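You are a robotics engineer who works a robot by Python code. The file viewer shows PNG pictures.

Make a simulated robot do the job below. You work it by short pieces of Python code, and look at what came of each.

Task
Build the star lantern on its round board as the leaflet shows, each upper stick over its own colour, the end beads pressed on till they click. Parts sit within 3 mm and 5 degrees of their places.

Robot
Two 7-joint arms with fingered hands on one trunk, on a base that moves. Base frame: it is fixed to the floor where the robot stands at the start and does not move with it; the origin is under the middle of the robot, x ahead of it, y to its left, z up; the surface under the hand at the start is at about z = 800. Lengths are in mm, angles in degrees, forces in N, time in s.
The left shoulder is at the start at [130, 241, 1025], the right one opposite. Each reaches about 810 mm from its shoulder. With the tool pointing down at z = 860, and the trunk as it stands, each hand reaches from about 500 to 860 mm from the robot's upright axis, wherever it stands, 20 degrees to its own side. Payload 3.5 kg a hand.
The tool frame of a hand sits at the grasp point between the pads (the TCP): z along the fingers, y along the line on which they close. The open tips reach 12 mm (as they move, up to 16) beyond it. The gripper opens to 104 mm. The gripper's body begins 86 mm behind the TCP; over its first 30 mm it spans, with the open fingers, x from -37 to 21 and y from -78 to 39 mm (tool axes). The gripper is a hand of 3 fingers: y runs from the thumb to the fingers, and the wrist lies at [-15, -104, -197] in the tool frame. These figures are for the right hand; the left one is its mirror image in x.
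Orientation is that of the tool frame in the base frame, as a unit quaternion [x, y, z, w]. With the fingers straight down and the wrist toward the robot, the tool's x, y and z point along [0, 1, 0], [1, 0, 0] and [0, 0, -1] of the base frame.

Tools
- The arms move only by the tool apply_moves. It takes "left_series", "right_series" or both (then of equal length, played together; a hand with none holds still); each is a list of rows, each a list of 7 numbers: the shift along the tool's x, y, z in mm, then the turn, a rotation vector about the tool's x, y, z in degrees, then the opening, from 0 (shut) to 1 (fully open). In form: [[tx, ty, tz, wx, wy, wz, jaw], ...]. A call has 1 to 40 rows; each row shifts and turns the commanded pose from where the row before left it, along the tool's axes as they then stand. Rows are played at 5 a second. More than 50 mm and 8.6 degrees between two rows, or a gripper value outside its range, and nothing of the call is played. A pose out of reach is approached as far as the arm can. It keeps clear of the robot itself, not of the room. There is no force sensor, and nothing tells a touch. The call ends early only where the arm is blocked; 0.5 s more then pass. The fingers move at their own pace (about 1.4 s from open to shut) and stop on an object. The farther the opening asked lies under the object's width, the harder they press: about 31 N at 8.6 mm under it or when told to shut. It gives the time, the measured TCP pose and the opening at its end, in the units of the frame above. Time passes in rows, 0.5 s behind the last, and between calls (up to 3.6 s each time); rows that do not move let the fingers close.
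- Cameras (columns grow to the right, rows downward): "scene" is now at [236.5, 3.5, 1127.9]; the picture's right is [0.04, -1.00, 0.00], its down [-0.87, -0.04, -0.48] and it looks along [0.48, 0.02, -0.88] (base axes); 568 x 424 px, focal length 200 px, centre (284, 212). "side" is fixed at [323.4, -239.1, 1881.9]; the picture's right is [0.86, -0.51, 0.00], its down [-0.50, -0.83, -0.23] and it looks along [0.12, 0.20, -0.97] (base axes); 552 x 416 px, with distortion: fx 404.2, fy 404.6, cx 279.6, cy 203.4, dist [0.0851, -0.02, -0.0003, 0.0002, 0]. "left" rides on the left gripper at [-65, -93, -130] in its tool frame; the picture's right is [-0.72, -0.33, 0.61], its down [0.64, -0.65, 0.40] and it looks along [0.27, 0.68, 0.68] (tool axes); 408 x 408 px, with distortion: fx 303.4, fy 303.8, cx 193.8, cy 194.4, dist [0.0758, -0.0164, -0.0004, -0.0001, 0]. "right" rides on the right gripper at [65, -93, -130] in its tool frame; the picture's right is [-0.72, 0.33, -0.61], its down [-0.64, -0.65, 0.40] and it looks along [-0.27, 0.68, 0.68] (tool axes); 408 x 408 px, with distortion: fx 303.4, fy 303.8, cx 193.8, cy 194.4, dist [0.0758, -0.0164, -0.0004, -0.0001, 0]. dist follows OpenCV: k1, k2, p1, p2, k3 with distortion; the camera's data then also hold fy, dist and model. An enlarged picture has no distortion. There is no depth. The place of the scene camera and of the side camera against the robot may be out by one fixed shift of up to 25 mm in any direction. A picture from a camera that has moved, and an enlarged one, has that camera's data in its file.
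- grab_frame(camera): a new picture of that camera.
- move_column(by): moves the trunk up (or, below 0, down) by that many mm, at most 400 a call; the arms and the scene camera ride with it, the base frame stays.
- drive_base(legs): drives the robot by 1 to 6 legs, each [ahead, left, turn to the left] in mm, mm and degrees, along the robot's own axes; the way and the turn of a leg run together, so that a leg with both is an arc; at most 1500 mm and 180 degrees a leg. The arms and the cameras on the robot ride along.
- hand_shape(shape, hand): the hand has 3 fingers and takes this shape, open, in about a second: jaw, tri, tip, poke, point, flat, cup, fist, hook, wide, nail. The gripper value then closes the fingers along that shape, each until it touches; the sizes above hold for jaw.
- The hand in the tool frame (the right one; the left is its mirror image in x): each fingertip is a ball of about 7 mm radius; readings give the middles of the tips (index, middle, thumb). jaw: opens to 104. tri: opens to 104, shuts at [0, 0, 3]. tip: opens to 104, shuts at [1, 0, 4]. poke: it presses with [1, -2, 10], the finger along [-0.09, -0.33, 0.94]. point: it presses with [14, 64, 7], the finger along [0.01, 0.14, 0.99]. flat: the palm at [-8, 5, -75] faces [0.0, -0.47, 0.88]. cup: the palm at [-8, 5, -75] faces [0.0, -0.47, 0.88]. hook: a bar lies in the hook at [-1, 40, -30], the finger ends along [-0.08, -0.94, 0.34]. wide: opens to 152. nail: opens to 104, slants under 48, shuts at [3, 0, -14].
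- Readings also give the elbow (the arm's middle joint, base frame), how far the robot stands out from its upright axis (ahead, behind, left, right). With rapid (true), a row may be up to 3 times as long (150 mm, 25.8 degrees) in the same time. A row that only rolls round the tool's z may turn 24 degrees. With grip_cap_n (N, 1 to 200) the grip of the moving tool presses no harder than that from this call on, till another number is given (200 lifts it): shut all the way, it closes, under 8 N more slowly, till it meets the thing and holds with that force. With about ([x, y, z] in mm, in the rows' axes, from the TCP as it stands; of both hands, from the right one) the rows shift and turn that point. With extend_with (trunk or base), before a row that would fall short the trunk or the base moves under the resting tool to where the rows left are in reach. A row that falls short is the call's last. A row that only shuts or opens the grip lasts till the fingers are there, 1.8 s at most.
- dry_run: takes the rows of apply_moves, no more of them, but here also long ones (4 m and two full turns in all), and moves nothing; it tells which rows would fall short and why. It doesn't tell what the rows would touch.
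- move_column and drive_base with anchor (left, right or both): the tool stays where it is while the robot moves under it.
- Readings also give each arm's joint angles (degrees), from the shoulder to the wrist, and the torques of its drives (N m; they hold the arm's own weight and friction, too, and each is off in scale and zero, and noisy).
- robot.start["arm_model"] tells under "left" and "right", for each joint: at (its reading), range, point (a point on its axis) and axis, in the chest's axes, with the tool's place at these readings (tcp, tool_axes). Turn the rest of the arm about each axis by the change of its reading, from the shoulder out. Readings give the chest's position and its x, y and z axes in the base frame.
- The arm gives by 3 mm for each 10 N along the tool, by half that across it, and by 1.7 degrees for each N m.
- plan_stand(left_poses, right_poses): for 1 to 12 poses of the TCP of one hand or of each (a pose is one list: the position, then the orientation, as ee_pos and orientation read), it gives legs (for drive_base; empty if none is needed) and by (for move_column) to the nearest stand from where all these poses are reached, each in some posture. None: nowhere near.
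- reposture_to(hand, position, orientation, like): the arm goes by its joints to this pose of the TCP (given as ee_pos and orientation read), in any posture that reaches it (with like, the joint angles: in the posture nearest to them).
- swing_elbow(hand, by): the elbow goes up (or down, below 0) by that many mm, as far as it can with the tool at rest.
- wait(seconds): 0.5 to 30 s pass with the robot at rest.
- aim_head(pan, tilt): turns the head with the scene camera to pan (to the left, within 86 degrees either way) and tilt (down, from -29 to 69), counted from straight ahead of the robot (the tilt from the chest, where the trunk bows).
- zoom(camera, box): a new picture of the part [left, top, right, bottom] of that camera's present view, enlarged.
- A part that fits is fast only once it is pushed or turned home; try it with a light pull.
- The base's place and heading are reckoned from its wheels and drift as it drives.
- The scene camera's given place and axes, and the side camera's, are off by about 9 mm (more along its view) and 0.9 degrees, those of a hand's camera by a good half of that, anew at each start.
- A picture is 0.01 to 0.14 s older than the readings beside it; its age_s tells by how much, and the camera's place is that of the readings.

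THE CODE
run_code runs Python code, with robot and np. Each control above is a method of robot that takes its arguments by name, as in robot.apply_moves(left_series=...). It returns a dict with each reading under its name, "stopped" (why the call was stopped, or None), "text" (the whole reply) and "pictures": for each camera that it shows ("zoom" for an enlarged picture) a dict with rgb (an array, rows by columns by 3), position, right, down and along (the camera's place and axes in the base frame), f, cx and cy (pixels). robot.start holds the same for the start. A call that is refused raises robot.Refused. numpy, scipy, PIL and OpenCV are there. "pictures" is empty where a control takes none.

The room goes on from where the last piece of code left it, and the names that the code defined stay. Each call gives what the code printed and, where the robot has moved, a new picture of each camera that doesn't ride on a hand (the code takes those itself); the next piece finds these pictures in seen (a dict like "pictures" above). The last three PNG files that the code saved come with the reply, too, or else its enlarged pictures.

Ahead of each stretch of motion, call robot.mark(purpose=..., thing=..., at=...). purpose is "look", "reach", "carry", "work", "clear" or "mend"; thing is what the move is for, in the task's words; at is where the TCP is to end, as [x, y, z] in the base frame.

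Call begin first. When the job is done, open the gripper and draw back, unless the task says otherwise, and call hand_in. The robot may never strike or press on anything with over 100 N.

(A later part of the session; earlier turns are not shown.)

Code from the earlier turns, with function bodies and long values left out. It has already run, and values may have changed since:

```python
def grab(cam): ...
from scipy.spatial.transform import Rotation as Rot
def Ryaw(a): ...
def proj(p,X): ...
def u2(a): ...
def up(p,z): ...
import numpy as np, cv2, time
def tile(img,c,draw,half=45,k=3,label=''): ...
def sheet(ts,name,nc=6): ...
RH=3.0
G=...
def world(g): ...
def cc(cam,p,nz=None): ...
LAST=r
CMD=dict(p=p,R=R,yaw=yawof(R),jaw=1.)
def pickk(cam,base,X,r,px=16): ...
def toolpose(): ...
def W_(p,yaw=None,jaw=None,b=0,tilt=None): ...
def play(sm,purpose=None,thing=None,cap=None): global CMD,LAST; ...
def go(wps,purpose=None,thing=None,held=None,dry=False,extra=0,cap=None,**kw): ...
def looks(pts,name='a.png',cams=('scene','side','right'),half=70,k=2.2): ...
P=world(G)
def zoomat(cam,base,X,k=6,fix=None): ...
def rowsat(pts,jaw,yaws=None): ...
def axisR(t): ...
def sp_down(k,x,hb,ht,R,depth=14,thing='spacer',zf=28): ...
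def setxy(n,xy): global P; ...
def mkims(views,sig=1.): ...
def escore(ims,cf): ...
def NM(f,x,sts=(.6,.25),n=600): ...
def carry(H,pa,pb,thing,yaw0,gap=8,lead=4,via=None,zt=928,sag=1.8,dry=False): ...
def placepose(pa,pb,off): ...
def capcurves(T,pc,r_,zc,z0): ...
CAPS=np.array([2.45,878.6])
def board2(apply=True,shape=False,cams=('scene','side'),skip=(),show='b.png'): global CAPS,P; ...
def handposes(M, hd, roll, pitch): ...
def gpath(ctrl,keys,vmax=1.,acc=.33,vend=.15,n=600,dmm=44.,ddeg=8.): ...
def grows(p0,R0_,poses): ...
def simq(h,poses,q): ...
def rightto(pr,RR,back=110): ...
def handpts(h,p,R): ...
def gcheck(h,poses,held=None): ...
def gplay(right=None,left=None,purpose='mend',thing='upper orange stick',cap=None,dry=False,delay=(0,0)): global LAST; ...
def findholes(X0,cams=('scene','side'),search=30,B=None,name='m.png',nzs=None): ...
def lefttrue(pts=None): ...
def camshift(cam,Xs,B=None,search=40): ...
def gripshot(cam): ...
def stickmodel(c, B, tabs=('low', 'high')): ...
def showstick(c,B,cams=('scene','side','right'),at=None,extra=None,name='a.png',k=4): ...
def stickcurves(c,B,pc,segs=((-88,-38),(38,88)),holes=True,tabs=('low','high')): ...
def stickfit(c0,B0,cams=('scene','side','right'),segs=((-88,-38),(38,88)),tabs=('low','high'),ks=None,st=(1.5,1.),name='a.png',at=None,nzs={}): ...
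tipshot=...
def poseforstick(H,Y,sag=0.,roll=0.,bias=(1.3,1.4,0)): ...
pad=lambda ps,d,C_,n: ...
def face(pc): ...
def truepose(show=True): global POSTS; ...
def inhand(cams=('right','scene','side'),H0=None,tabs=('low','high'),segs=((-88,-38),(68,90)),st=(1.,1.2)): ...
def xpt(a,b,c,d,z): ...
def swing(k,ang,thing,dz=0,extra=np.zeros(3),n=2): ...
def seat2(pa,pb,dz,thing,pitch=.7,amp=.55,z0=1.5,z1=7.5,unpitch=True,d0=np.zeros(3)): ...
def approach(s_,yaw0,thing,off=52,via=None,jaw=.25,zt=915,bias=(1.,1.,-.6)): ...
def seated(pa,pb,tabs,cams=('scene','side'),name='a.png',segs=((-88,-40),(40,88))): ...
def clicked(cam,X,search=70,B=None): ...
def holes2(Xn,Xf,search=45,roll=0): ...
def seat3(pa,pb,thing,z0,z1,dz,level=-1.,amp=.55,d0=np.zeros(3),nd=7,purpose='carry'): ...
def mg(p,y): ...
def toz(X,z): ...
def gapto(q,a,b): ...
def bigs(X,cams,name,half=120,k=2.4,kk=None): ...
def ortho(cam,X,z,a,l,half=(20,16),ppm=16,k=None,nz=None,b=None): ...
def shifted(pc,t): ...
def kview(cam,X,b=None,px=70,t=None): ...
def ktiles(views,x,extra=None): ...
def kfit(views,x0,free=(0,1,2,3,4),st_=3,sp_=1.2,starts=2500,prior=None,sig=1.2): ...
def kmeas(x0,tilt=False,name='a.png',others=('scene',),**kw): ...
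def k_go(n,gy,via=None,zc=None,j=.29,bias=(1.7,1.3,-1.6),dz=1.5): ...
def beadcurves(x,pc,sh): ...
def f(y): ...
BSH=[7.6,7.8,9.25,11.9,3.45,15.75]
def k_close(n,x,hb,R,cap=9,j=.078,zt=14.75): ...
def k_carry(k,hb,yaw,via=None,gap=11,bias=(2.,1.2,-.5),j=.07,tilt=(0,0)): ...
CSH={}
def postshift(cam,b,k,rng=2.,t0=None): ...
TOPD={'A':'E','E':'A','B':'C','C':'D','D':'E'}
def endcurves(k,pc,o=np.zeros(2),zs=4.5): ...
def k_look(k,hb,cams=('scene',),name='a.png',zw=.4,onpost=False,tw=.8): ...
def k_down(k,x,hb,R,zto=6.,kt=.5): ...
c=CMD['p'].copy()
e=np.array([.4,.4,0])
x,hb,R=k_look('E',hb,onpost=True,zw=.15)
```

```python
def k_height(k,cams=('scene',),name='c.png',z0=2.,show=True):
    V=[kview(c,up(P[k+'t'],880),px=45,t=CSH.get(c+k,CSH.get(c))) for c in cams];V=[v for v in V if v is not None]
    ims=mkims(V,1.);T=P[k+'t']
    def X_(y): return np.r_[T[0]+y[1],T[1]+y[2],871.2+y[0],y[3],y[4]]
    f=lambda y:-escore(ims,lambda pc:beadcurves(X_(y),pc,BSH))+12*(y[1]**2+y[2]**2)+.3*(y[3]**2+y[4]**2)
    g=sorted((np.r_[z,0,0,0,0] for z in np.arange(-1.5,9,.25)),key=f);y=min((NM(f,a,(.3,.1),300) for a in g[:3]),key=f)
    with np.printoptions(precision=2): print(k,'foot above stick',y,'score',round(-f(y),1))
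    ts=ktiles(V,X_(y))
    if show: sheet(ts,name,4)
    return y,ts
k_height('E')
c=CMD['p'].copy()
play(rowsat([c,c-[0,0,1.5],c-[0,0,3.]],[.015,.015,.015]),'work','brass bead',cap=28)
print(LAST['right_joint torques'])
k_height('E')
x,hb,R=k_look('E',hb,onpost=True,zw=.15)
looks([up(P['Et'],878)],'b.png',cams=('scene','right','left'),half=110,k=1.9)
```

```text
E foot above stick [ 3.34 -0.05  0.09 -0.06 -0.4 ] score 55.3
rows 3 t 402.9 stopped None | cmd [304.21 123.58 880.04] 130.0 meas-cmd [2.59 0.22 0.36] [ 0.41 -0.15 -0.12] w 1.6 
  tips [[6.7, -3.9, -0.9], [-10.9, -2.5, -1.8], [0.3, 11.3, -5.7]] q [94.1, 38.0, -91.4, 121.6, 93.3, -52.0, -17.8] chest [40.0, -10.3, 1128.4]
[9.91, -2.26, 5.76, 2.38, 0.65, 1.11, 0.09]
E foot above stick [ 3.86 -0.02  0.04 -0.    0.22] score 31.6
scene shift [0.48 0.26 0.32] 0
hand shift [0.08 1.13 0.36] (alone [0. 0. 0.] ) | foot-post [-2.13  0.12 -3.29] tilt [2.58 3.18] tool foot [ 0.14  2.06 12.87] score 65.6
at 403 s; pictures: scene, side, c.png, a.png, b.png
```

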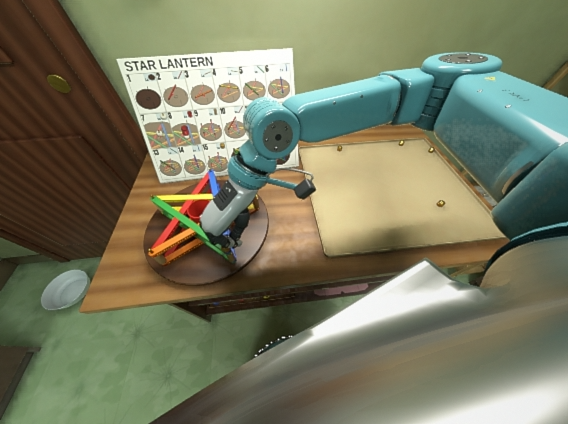

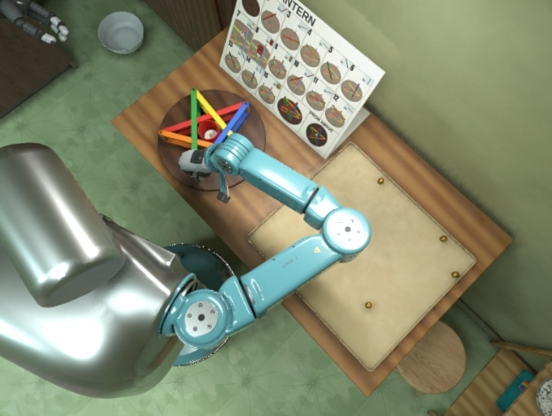

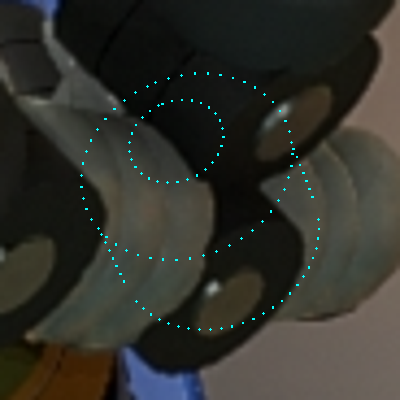

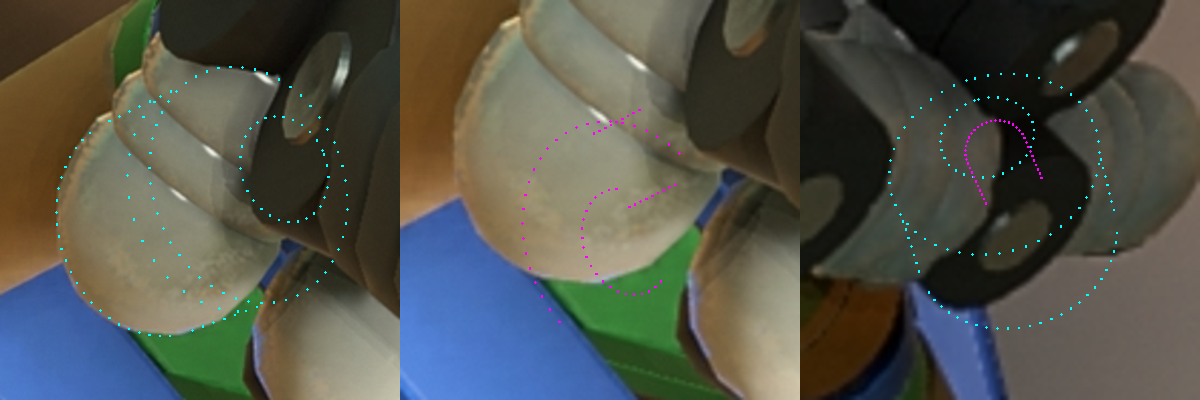

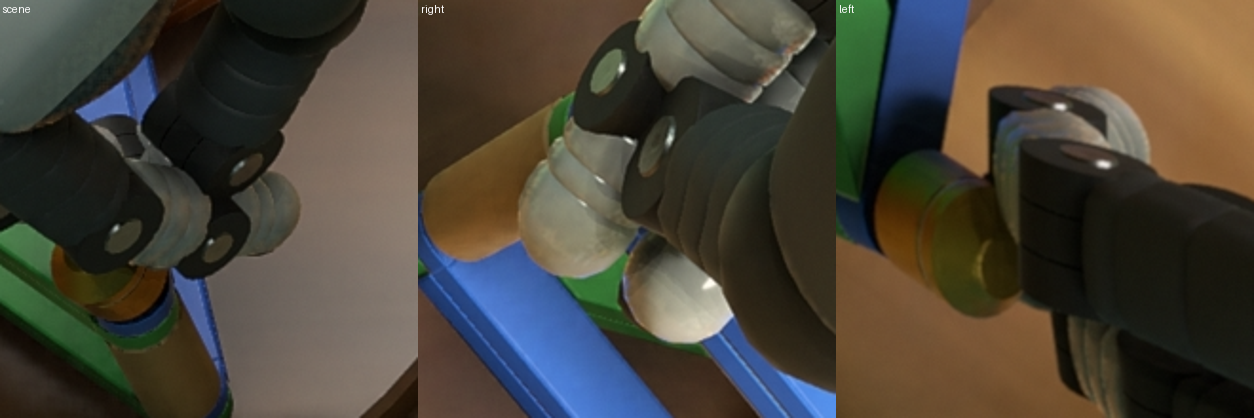

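```python
bd=grab('side');bs=grab('scene')
ts=[]
for cam,b in (('side',bd),('scene',bs)):
    for k in 'ABCDE':
        z=zoomat(cam,b,P[k+'t'],k=5)
        if z is None: continue
        pc=cc(cam,z);q=np.vstack(capcurves(P[k+'t'],pc,*CAPS,871.2));ts.append(tile(z['rgb'],proj(pc,P[k+'t'])[0],[(q,(0,255,255))],half=70,k=2,label=cam+' '+k))
sheet(ts,'a.png',5)
def boardsearch(cams=('scene','side'),ks='ABCD',rng=24,arng=6,skip=()):
    global P
    V=[]
    for cam in cams:
        b=grab(cam)
        for k in ks:
            if (cam,k) in skip: continue
            z=zoomat(cam,b,P[k+'t']-[0,0,4],k=4.5)
            if z is not None: V.append((cam,k,mkims([(z,cc(cam,z))],1.3)))
    O=P['O'].copy()
    TT=lambda x,k:O+Rot.from_rotvec([0,0,x[2]/125.]).apply(P[k+'t']-O)+[x[0],x[1],0]
    gx=np.arange(-rng,rng+.1,.8);maps={}
    from scipy.ndimage import map_coordinates
    for k in ks:
        M=np.zeros((len(gx),len(gx)))
        for cam,kk,im in V:
            if kk!=k: continue
            pc=im[0][2];cs=capcurves(P[k+'t'],pc,*CAPS,871.2);u0=proj(pc,P[k+'t'])[0]
            for i,a in enumerate(gx):
                U=proj(pc,P[k+'t']+np.c_[a+0*gx,gx,0*gx])-u0
                for j in range(len(gx)): M[i,j]+=escore(im,lambda p_:[c+U[j] for c in cs])
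        maps[k]=M-np.median(M)
    A_,B_=np.meshgrid(gx,gx,indexing='ij');best=[]
    for th in np.arange(-arng,arng+.01,.25):
        S=0
        for k in ks:
            d=TT([0,0,np.radians(th)*125],k)-P[k+'t'];S=S+map_coordinates(maps[k],[(A_+d[0]+rng)/.8,(B_+d[1]+rng)/.8],order=1,cval=0)
        i=np.unravel_index(np.argmax(S),S.shape);best.append((S[i],gx[i[0]],gx[i[1]],th))
    best.sort(reverse=True);print(np.round(best[:4],1));return best[0]
bb_=boardsearch()
```

```text
[[75.2 -6.4  4.  -4.2]
 [74.7 -5.6  4.8 -4. ]
 [74.5 -6.4  4.8 -4.5]
 [73.3 -5.6  4.  -3.8]]
at 403 s; pictures: a.png
```

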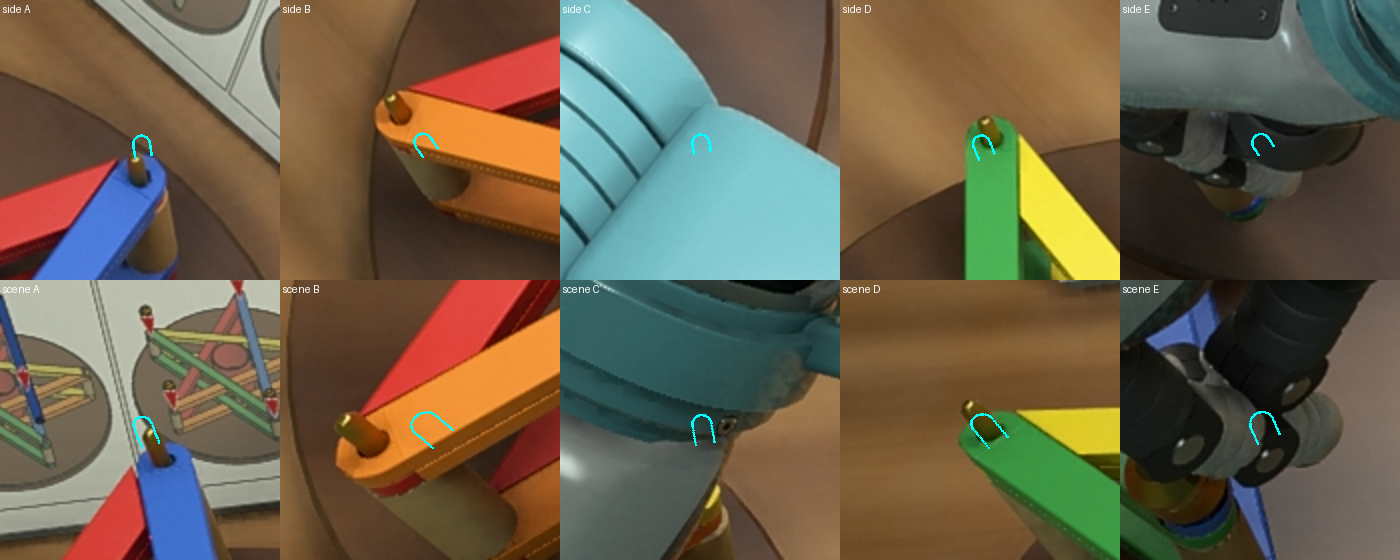

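```python
G['board']=G['board']+[bb_[1],bb_[2],0,bb_[3],0,0];P=world(G)
board2(apply=True,skip=(('scene','C'),('side','C'),('scene','E'),('side','E')))
p,R=toolpose();print('post E in tool',(up(P['Et'],875)-p)@R,{k:P[k+'t'].round(1) for k in 'ABCDE'})
k_height('E',cams=('scene','left'))
looks([up(P['Et'],878),up(P['O'],860)],'a.png',cams=('scene','side','right','left'),half=150,k=1.1)
```

```text
board2 [0.73 1.85] deg -0.18 [  2.27 878.89]
post E in tool [-0.6 19.2  5.6] {'A': array([510.4, 239.4, 880.2]), 'B': array([277. , 284.8, 880.2]), 'C': array([439.1, 110.9, 880.2]), 'D': array([410.2, 346.9, 880.2]), 'E': array([294.9, 138.9, 880.2])}
E foot above stick [ 1.6  -0.07  0.12 -0.1  -0.78] score 72.0
at 403 s; pictures: b.png, c.png, a.png
```

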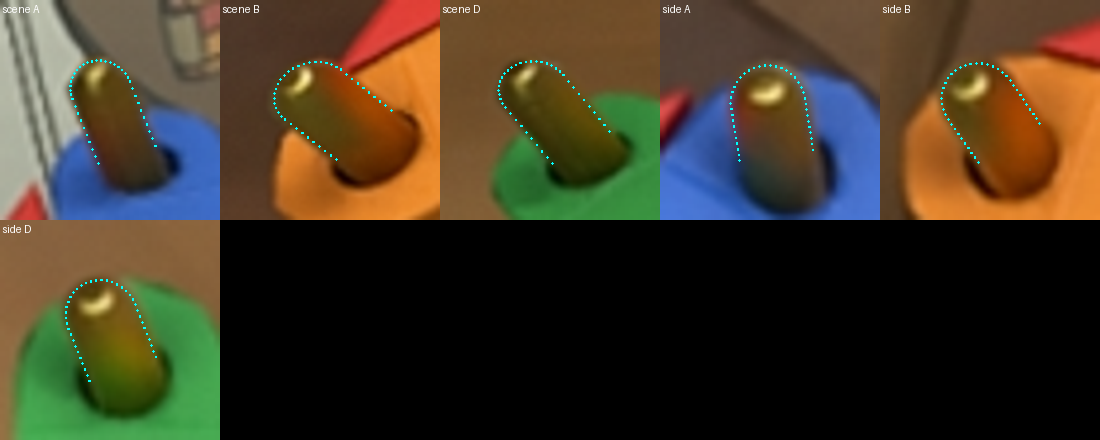

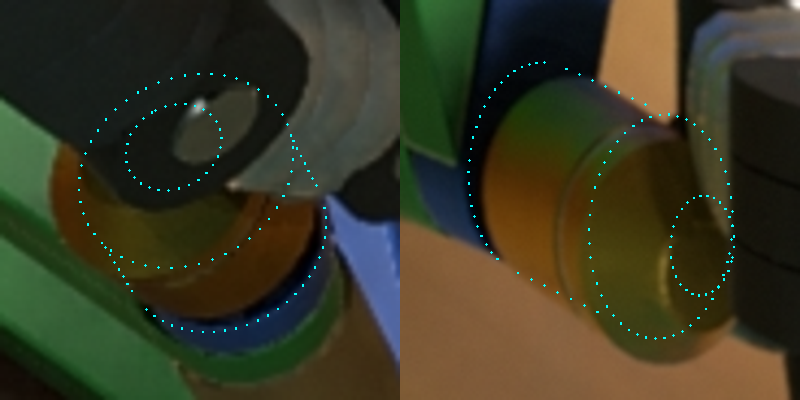

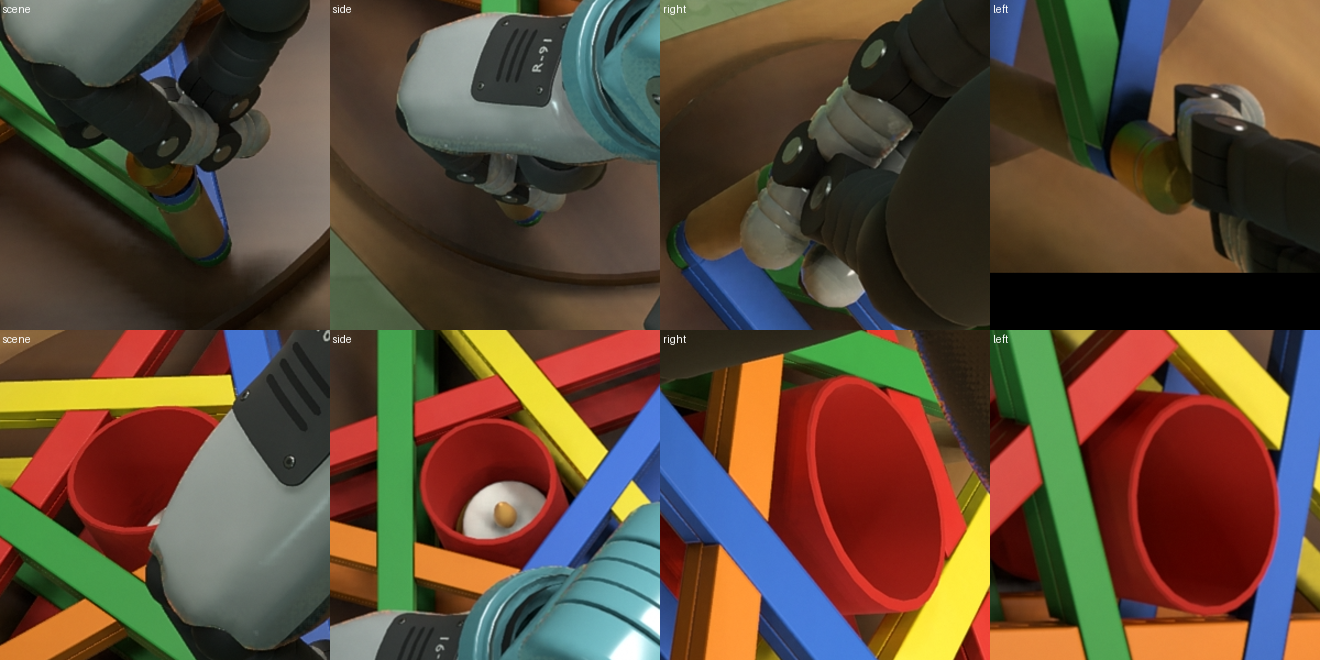

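```python
c=CMD['p'].copy();yv=u2(CMD['yaw'])
play(rowsat([c-yv*8+[0,0,6],c-yv*13+[0,0,17],c-yv*12+[0,0,28],c-yv*8+[0,0,32]],[.015,.015,.015,.25]),'mend','brass bead',cap=9)
board2(apply=True,skip=(('scene','C'),('side','C'),('scene','E'),('side','E')))
k_height('E',cams=('scene','left','right'))
looks([up(P['Et'],878)],'a.png',cams=('scene','side','right','left'),half=110,k=1.5)
```

```text
rows 4 t 404.5 stopped None | cmd [309.35 117.45 912.04] 130.0 meas-cmd [ 0.85  1.35 -0.54] [ 0.22  0.02 -0.12] w 11.7 
  tips [[4.9, -4.2, -4.2], [-9.9, -2.2, -5.6], [-0.1, 8.1, -5.8]] q [96.9, 39.4, -88.2, 122.8, 98.1, -55.1, -17.8] chest [39.7, -10.1, 1128.5]
board2 [-0.01 -0.  ] deg -0.0 [  2.27 878.89]
E foot above stick [ 3.44 -0.2  -0.1  -0.07 -0.28] score 151.3
at 418 s; pictures: scene, side, b.png, c.png, a.png
```

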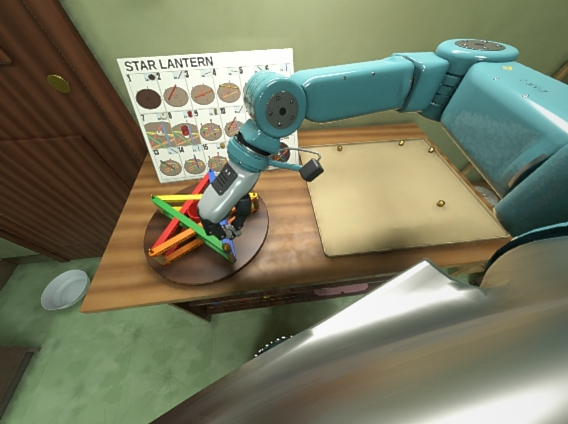

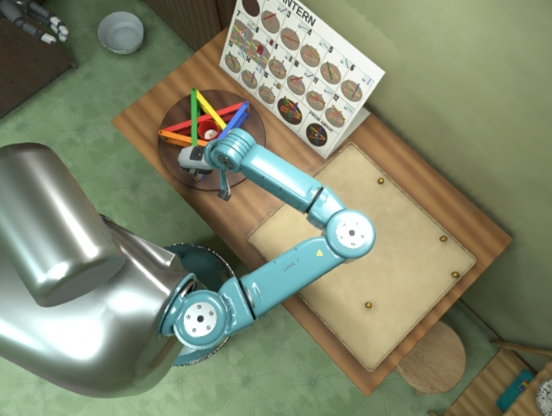

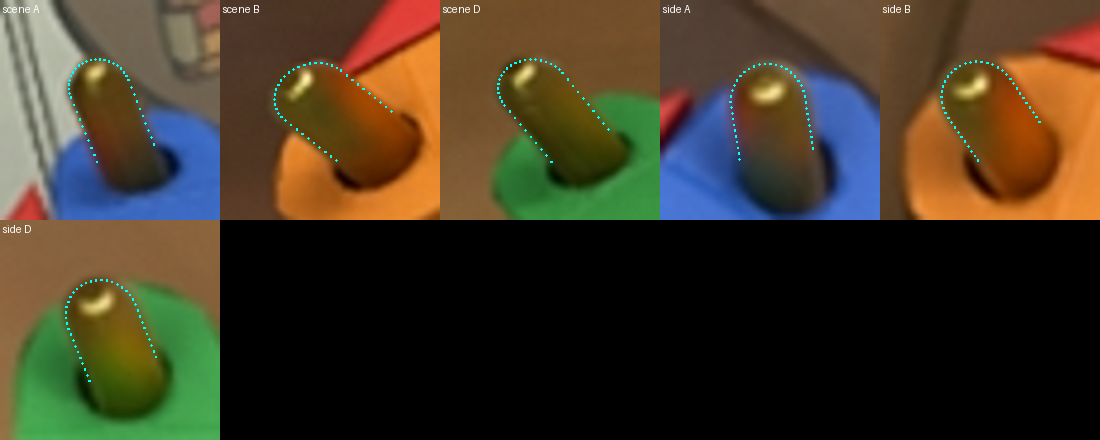

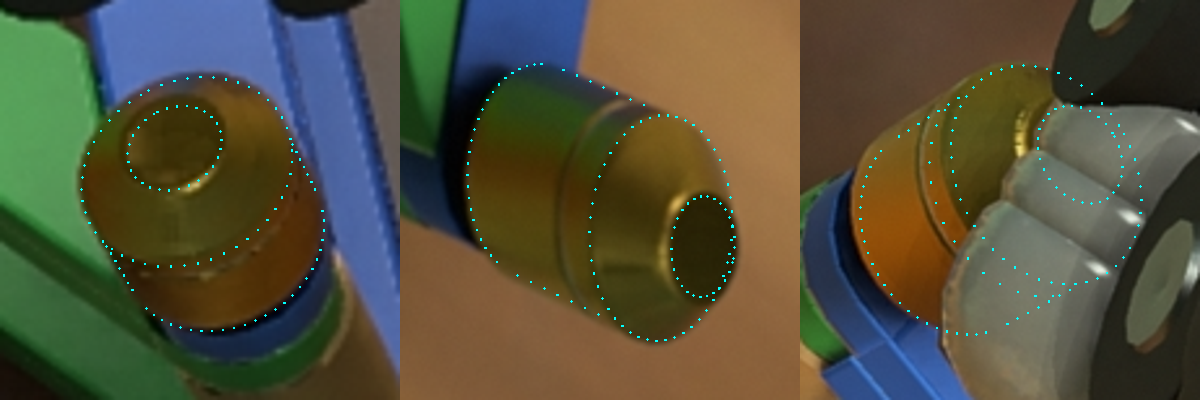

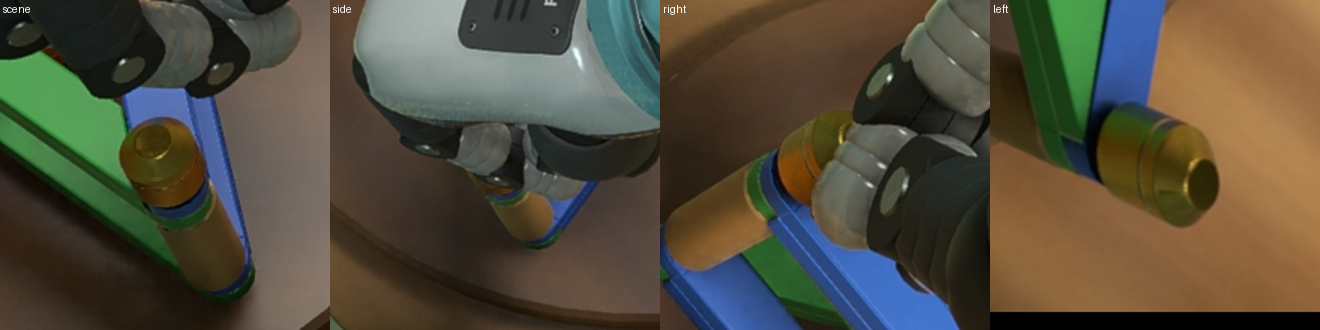

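```python
robot.mark(purpose='reach',thing='brass bead',at=up(P['Et'],903).tolist())
LAST=robot.hand_shape(shape='poke',hand='right');CMD['jaw']=1.
print(LAST['text'][:1500])
p,R=toolpose();tips=np.array(LAST['right_fingertips'])
tipshot('right',p,R,tips,('right','scene','left'),p+R@[0,0,8],name='b.png',half=130)
```

```text
time: 419.7
left_ee_pos: [199.4, 485.5, 1077.4]
left_orientation: [0.125, 0.823, -0.437, 0.341]
left_width: 33.9
left_shape: jaw
left_fingertips: [[-6.2, 22.5, 4.2], [11.4, 24.6, 3.5], [-0.5, -24.4, 2.8]]
left_joint angles: [63.8, 87.7, -34.9, 103.3, 122.3, -71.2, 71.6]
left_joint torques: [7.99, 5.39, 4.44, 0.07, 0.19, 0.73, -0.09]
left_elbow: [-200.7, 477.4, 1126.6]
right_ee_pos: [310.2, 118.8, 911.3]
right_orientation: [-0.341, 0.94, 0.001, -0.009]
right_width: 0.0
right_shape: poke
right_fingertips: [[3.5, 5.0, 4.7], [-9.7, -4.1, -44.7], [5.9, 0.9, -31.4]]
right_joint angles: [96.9, 39.4, -88.2, 122.8, 98.1, -55.1, -17.9]
right_joint torques: [10.97, 0.04, 6.2, 0.83, 0.07, 0.6, 0.05]
right_elbow: [483.2, -216.6, 1103.4]
trunk travel left (down, up): [-222.0, 532.0]
robot x, y, heading: [-21.9, -47.7, 31.7]
stands out: [519.0, 240.0, 602.0, 470.0]
chest position: [39.7, -10.1, 1128.5]
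chest axes: [[0.8312, 0.5193, -0.1983], [-0.5299, 0.8481, 0.0], [0.1682, 0.1051, 0.9801]]
head pan, tilt: [-27.1, 53.9]
at 420 s; pictures: scene, side, b.png
```

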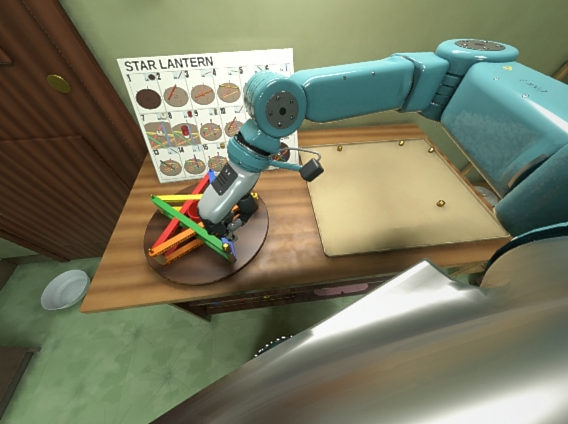

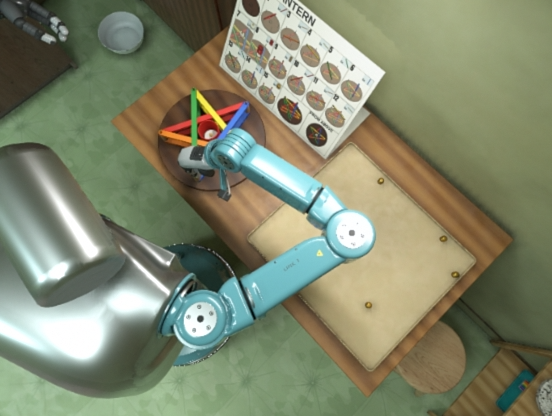

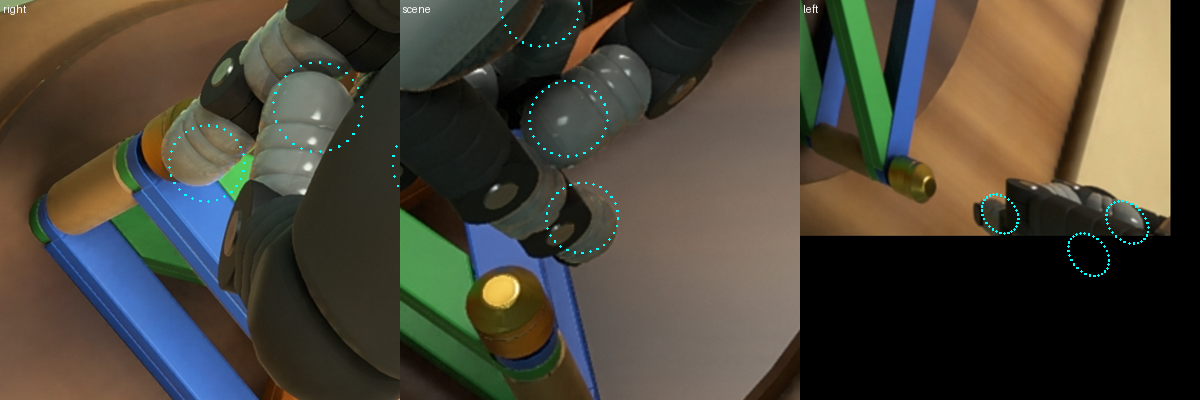

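```python
p,R=toolpose()
ts=[]
for cam in ('right','scene','left'):
    b=grab(cam);X_=p+R@[2,2,5];z=zoomat(cam,b,X_,k=min(6.5,pickk(cam,b,X_,8,50)));pc=cc(cam,z)
    dr=[]
    for c_,col in (([3.5,5,4.7],(0,255,255)),([1.6,.3,3.4],(255,0,255))):
        c_=p+R@c_;v=pc['position']-c_;v/=np.linalg.norm(v);e1=np.cross([0,0,1.],v);e1/=np.linalg.norm(e1);e2=np.cross(v,e1);a=np.linspace(0,6.28,40)[:,None]
        dr.append((proj(pc,c_+7*(np.cos(a)*e1+np.sin(a)*e2)),col))
    hf=int(np.ptp(dr[0][0],axis=0).max()*1.1)
    im=(255*(z['rgb']/255.)**.6).astype(np.uint8)
    ts.append(tile(im,proj(pc,X_)[0],dr,half=hf,k=230/hf,label=cam))
sheet(ts,'a.png',3)
```

```text
at 420 s; pictures: a.png
```

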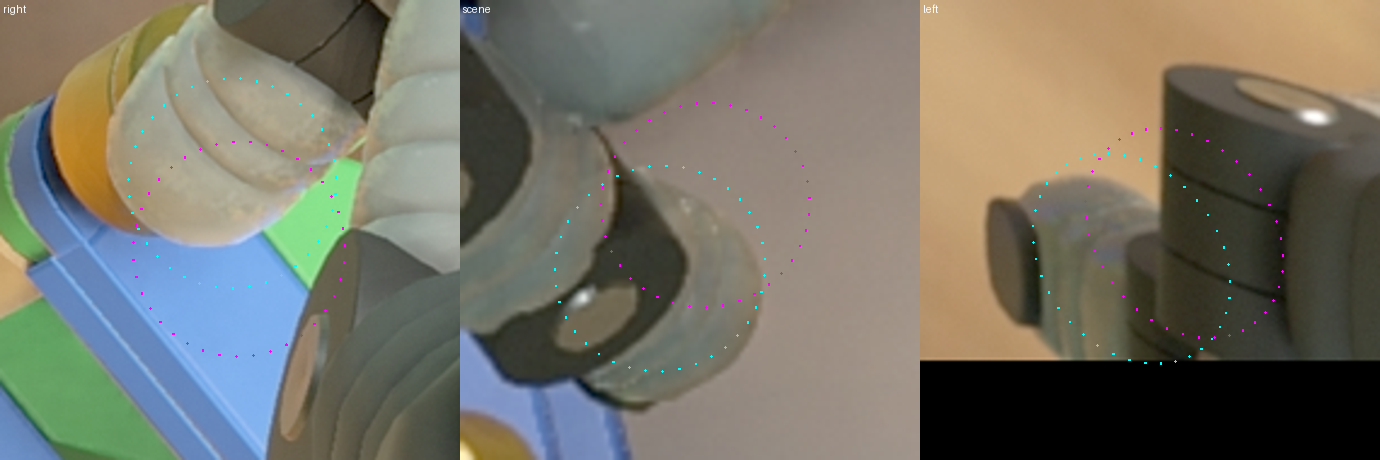

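```python
def ballcurve(c_,pc,r_,a=np.linspace(0,2*np.pi,48)):
    v=pc['position']-c_;v/=np.linalg.norm(v);e1=np.cross([0,0,1.],v);e1/=np.linalg.norm(e1);e2=np.cross(v,e1)
    return proj(pc,c_+r_*(np.cos(a)[:,None]*e1+np.sin(a)[:,None]*e2)),np.cos(a)[:,None]*e1+np.sin(a)[:,None]*e2
def fingerfit(h0,cams=('right','scene','left'),r_=6.,name='a.png',sd=1.5,fdir=(-.05,-.45,.89)):
    p,R=toolpose();V=[];fd=R@np.array(fdir)
    for cam in cams:
        v=kview(cam,p+R@h0,px=55,t=CSH.get(cam) if cam=='left' else None)
        if v is not None: V.append(v)
    ims=mkims(V,1.2)
    def cur(c_,pc):
        v=pc['position']-c_;v/=np.linalg.norm(v);e1=np.cross([0,0,1.],v);e1/=np.linalg.norm(e1);e2=np.cross(v,e1)
        a0=np.arctan2(fd@e2,fd@e1);return [ballcurve(c_,pc,r_,a0+np.linspace(-1.6,1.6,30))[0]]
    f=lambda h:-escore(ims,lambda pc:cur(p+R@h,pc))+.08*np.sum((h-h0)**2)
    rs=np.random.RandomState(0);g=sorted([h0+rs.randn(3)*sd for i in range(1200)],key=f);h=min((NM(f,a,(.5,.15),200) for a in g[:4]),key=f)
    ts=[]
    for z,pc in V:
        q=cur(p+R@h,pc)[0];hf=int(np.ptp(q,axis=0).max()*1.1);ts.append(tile((255*(z['rgb']/255.)**.6).astype(np.uint8),proj(pc,p+R@h)[0],[(q,(0,255,255))],half=hf,k=200/hf))
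    sheet(ts,name,3)
    with np.printoptions(precision=2): print('ball in tool',h,'world',p+R@h,round(-f(h),1))
    return h
hf_=fingerfit(np.array([4.,5.5,6.]))
```

```text
ball in tool [6.37 6.73 6.73] world [300.88 119.85 904.73] 33.0
at 420 s; pictures: a.png
```

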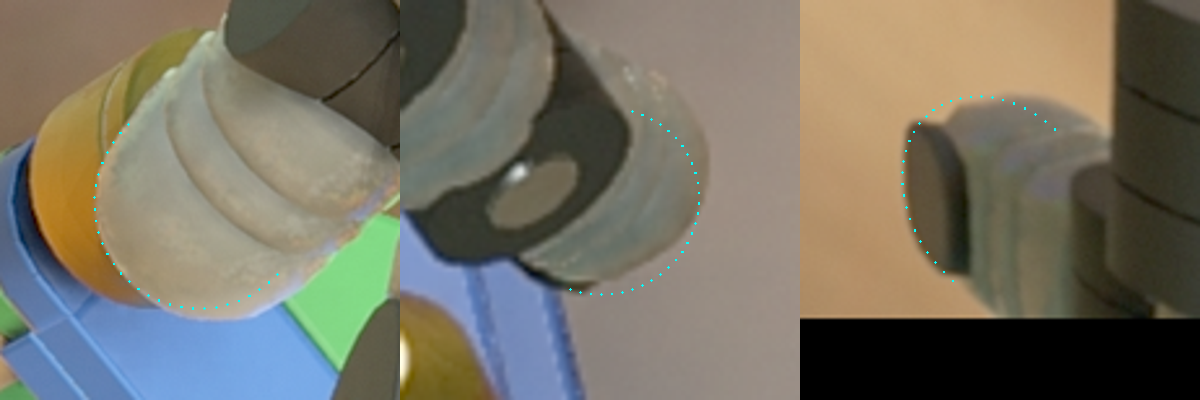

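```python
def poke_pose(k,h,yaw,gap,th=12,ztop=890.4,bias=(1.8,1.3,-.3)):
    u=u2(yaw);t=np.array([u[1],-u[0]])*th;R=axisR(t)@Ryaw(yaw)
    return up(P[k+'t'],ztop+gap+7.3)-R@h-np.array(bias),t
hp=np.array([5.,5.3,5.5])
T,t=poke_pose('E',hp,130,3.5);print(T,t)
go([W_(T,130,1.,tilt=t)],'reach','brass bead',vend=5)
p,R=toolpose();tips=np.array(LAST['right_fingertips']);print('ball - axis',p+R@tips[0]-up(P['Et'],890.4))
def pokelook(k,name='a.png',z=891):
    ts=[]
    for cam in ('right','scene','left','side'):
        v=kview(cam,up(P[k+'t'],z),px=40,t=CSH.get(cam) if cam=='left' else None)
        if v is None: continue
        z_,pc=v;ax_=proj(pc,np.array([up(P[k+'t'],a) for a in np.arange(871.2,915,1.)]));sc_=np.linalg.norm(np.array(pc['position'])-P[k+'t']);hf=int(pc['f']*21/sc_)
        ts.append(tile((255*(z_['rgb']/255.)**.7).astype(np.uint8),proj(pc,up(P[k+'t'],z))[0],[(ax_,(0,255,255))],half=hf,k=175/hf,label=cam))
    sheet(ts,name,4)
pokelook('E')
```

```text
[301.  136.  905.8] [9.2 7.7]
rows 6 t 421.3 stopped None | cmd [300.97 136.01 905.78] 130.0 meas-cmd [2.13 2.59 0.12] [ 0.23 -0.02  0.1 ] w 0.0 
  tips [[1.6, 1.3, 2.8], [-9.5, -4.2, -46.9], [6.5, -2.4, -40.7]] q [89.9, 42.3, -86.6, 121.9, 100.6, -44.9, -27.2] chest [39.7, -10.1, 1128.5]
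ball - axis [ 5.8  0.1 13. ]
at 421 s; pictures: scene, side, a.png
```

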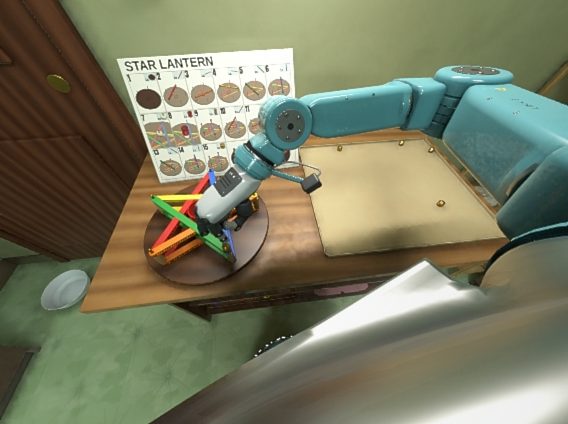

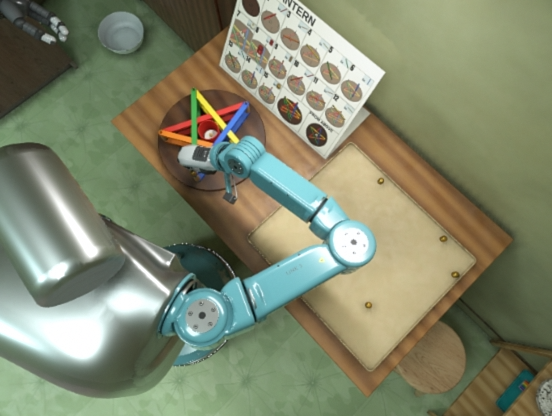

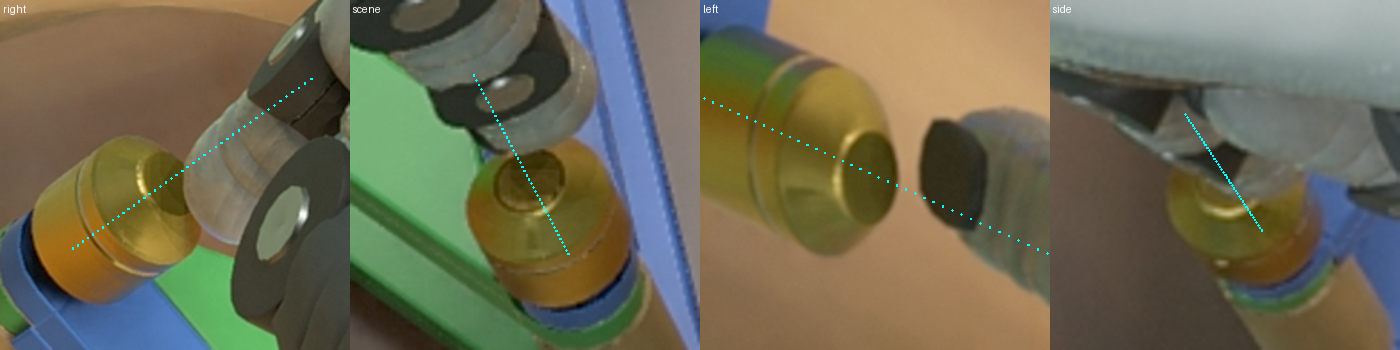

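```python
hp=fingerfit(np.array([1.6,.5,3.4]),cams=('right','scene'),fdir=(-.09,-.33,.94),sd=1.,name='b.png')
p,R=toolpose()
for cam in ('right','scene'):
    v=kview(cam,up(P['Et'],882),px=45);xb,s=kfit([v],np.r_[P['Et'][:2],874.6,0,0],free=(0,1),starts=300,sp_=1.);print(cam,'bead seen at',(xb[:2]-P['Et'][:2]).round(2),s)
print('ball-axis',p+R@hp-up(P['Et'],890.4))
```

```text
ball in tool [3.3  0.22 5.82] world [299.66 137.59 900.25] 25.1
right bead seen at [ 0.4 -0.9] 55.0358836934186
scene bead seen at [-0.4 -0.2] 59.08262981249593
ball-axis [ 4.8 -1.4  9.8]
at 421 s; pictures: b.png
```

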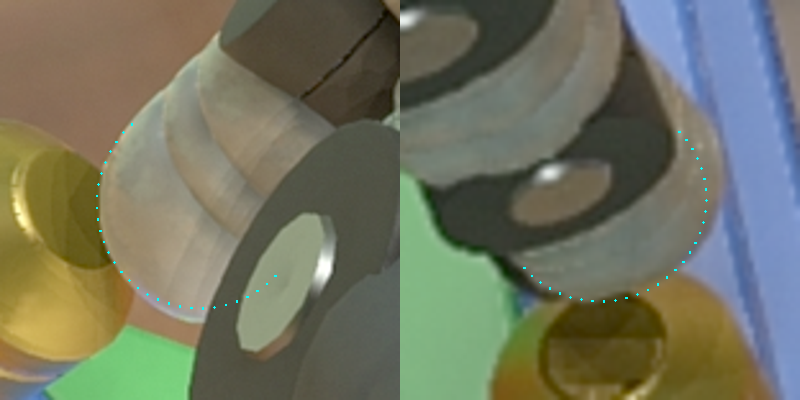

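```python
c=CMD['p']+[-4.2,-.7,0]
play(rowsat([c-[0,0,1.],c-[0,0,3.2],c-[0,0,6],c-[0,0,8.5]],1.),'work','brass bead',cap=200)
print(LAST['right_joint torques']);pokelook('E');k_height('E',cams=('left',),show=False);
```

```text
rows 4 t 422.6 stopped None | cmd [296.77 135.31 897.28] 130.0 meas-cmd [1.43 2.19 2.82] [0.4  0.17 0.1 ] w 0.0 
  tips [[2.1, -0.3, 3.9], [-9.5, -4.2, -46.9], [6.5, -2.4, -40.7]] q [89.1, 42.3, -87.2, 122.6, 98.9, -44.0, -26.3] chest [39.4, -10.3, 1128.5]
[9.4, 0.47, 4.69, 1.03, -0.15, 0.17, -0.06]
E foot above stick [ 2.83 -0.12 -0.04 -0.02 -1.23] score 54.3
at 423 s; pictures: scene, side, a.png
```

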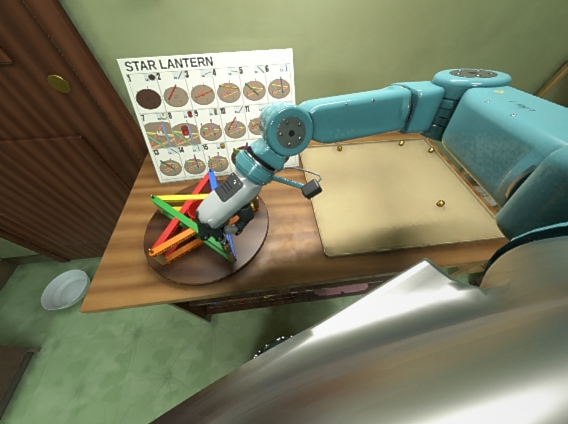

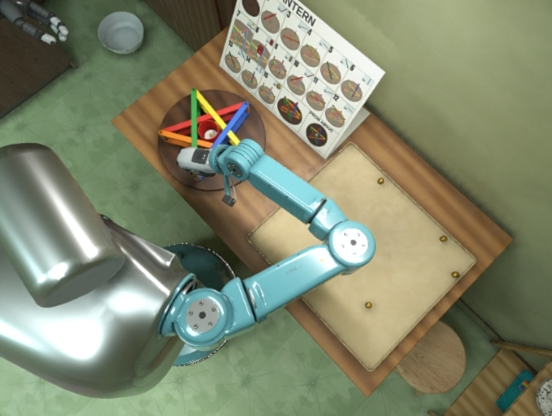

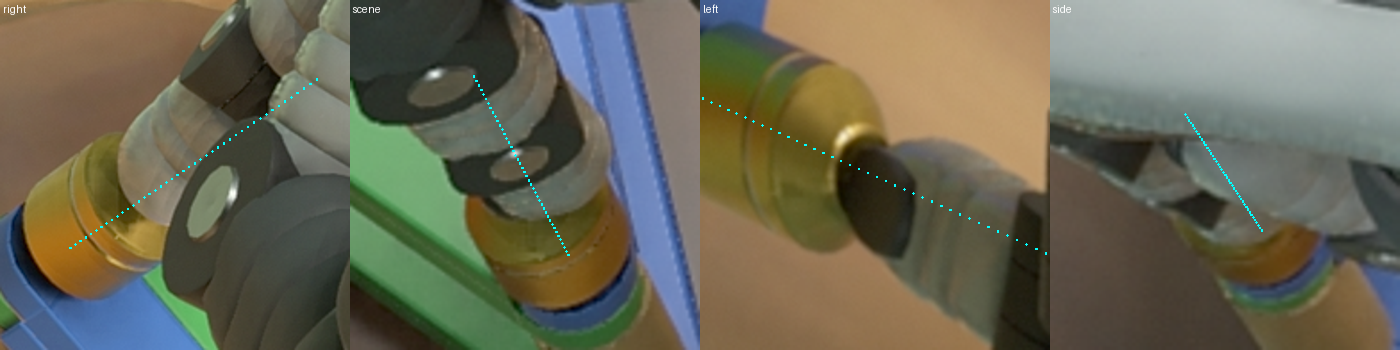

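```python
c=CMD['p']+np.array([.77,.64,0])*.8
play(rowsat([c-[0,0,2.],c-[0,0,4.]],1.),'work','brass bead')
print(LAST['right_joint torques']);pokelook('E');k_height('E',cams=('left',),show=False);
```

```text
rows 2 t 423.4 stopped None | cmd [297.38 135.82 893.28] 130.0 meas-cmd [-0.28  1.68  5.22] [0.62 0.24 0.09] w 0.0 
  tips [[2.1, -0.3, 3.9], [-9.5, -4.2, -46.9], [6.5, -2.4, -40.7]] q [88.7, 42.3, -87.2, 122.4, 99.2, -43.9, -27.0] chest [38.2, -10.9, 1128.5]
[8.07, 1.83, 3.14, -0.91, -1.04, -0.52, -0.29]
E foot above stick [ 1.15 -0.46 -0.18  0.84 -2.09] score 48.3
at 423 s; pictures: scene, side, a.png
```

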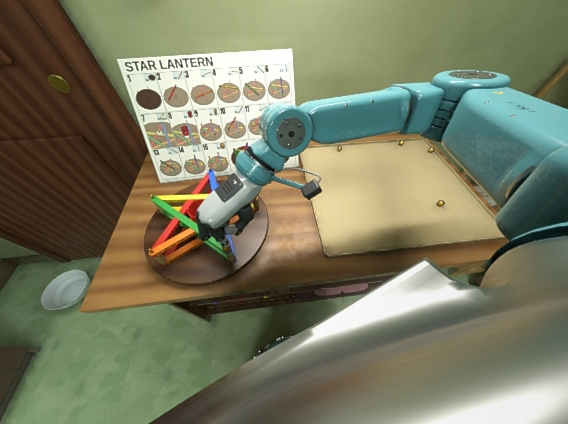

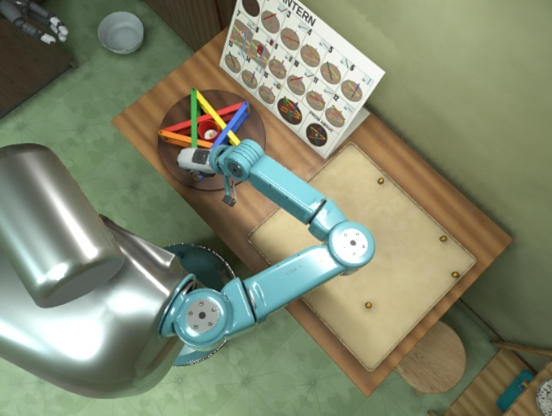

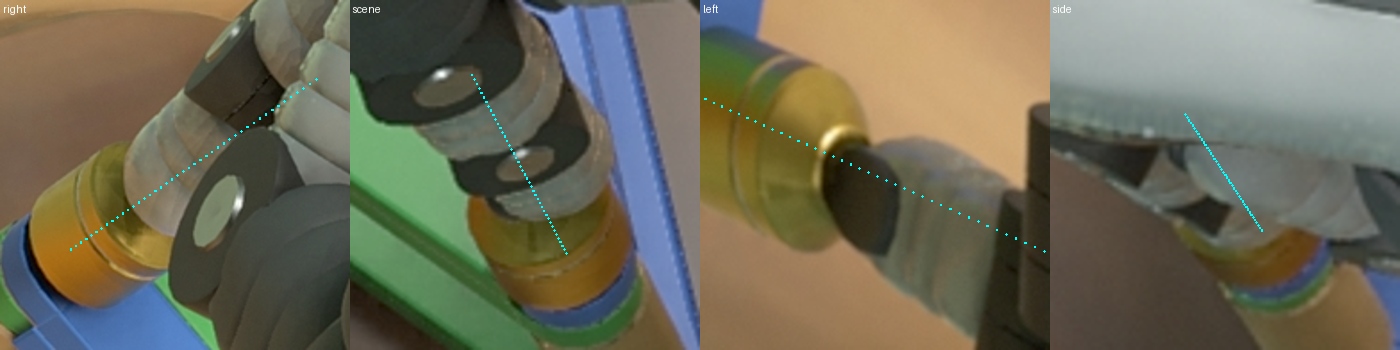

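```python
c=CMD['p'].copy()+np.array([.77,.64,0])*.4
play(rowsat([c-[0,0,2.],c-[0,0,4.]],1.),'work','brass bead')
print(LAST['right_joint torques']);pokelook('E');k_height('E',cams=('left',),show=False);
```

```text
rows 2 t 424.1 stopped None | cmd [297.69 136.08 889.28] 130.0 meas-cmd [-0.49  1.62  9.12] [0.66 0.49 0.26] w 0.0 
  tips [[2.1, -0.3, 3.9], [-9.5, -4.2, -46.9], [6.5, -2.4, -40.7]] q [88.5, 42.3, -87.1, 122.3, 99.2, -43.8, -27.2] chest [38.1, -11.2, 1128.5]
[6.33, 1.95, 0.7, -1.41, -1.69, -1.04, -0.44]
E foot above stick [ 1.05 -0.45 -0.18  0.84 -1.86] score 47.3
at 424 s; pictures: scene, side, a.png
```

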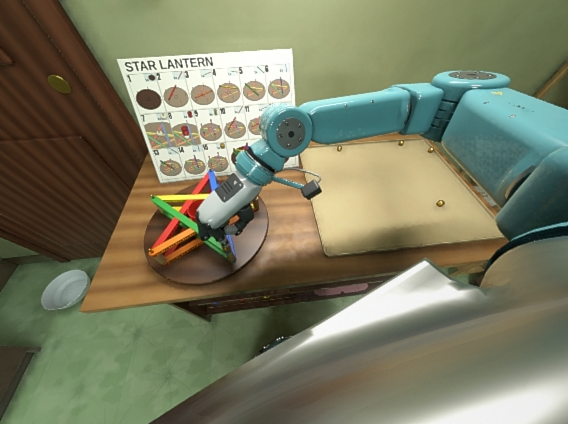

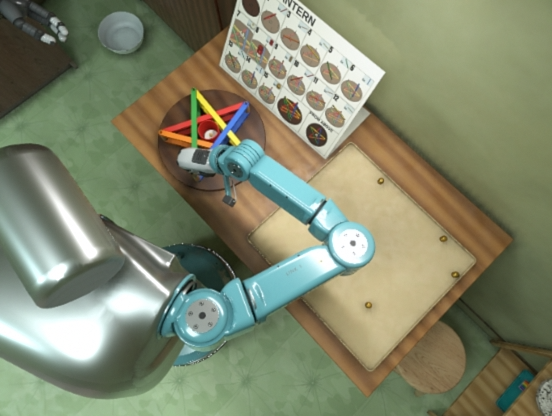

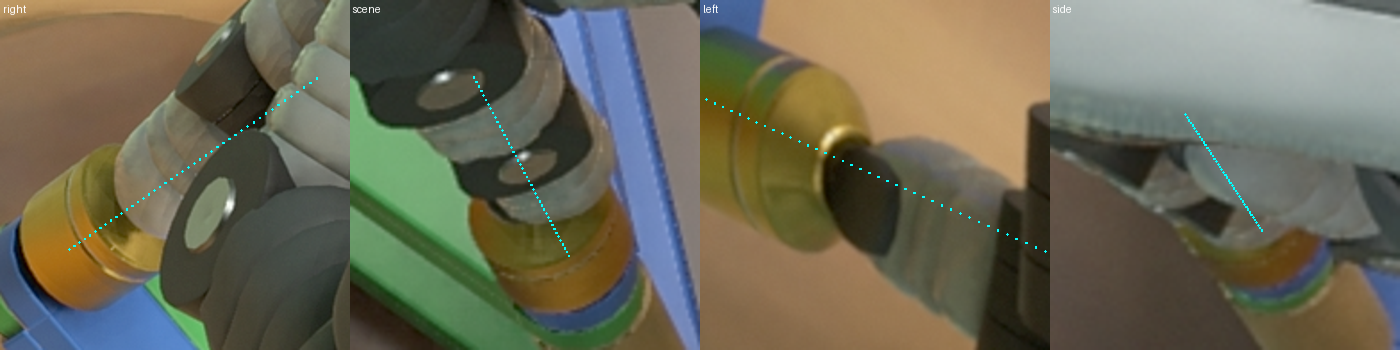

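```python
c=CMD['p'].copy();yaw=130
T=up(P['Et'],908)+2.3*u2(yaw+90)-.3*u2(yaw)-np.array([1.8,1.3,0])
go([W_(c+[0,0,13],b=3),W_(T,yaw,1.,tilt=[0,0])],'clear','brass bead')
board2(apply=True,skip=(('scene','C'),('side','C'),('scene','E'),('side','E')))
k_height('E',cams=('scene','left'))
looks([up(P['Et'],876)],'a.png',cams=('scene','right','left'),half=80,k=2.6)
```

```text
rows 5 t 425.6 stopped None | cmd [291.5  135.94 908.  ] 130.0 meas-cmd [ 2.4   1.96 -1.8 ] [ 0.04 -0.11 -0.12] w 0.0 
  tips [[2.1, -0.3, 3.9], [-9.5, -4.2, -46.9], [6.5, -2.4, -40.7]] q [98.7, 34.7, -90.7, 122.6, 94.0, -52.9, -12.3] chest [39.1, -11.1, 1129.2]
board2 [-0.06  0.02] deg -0.02 [  2.27 878.89]
E foot above stick [ 2.22 -0.18 -0.07  0.57 -1.6 ] score 105.7
at 426 s; pictures: scene, side, b.png, c.png, a.png
```

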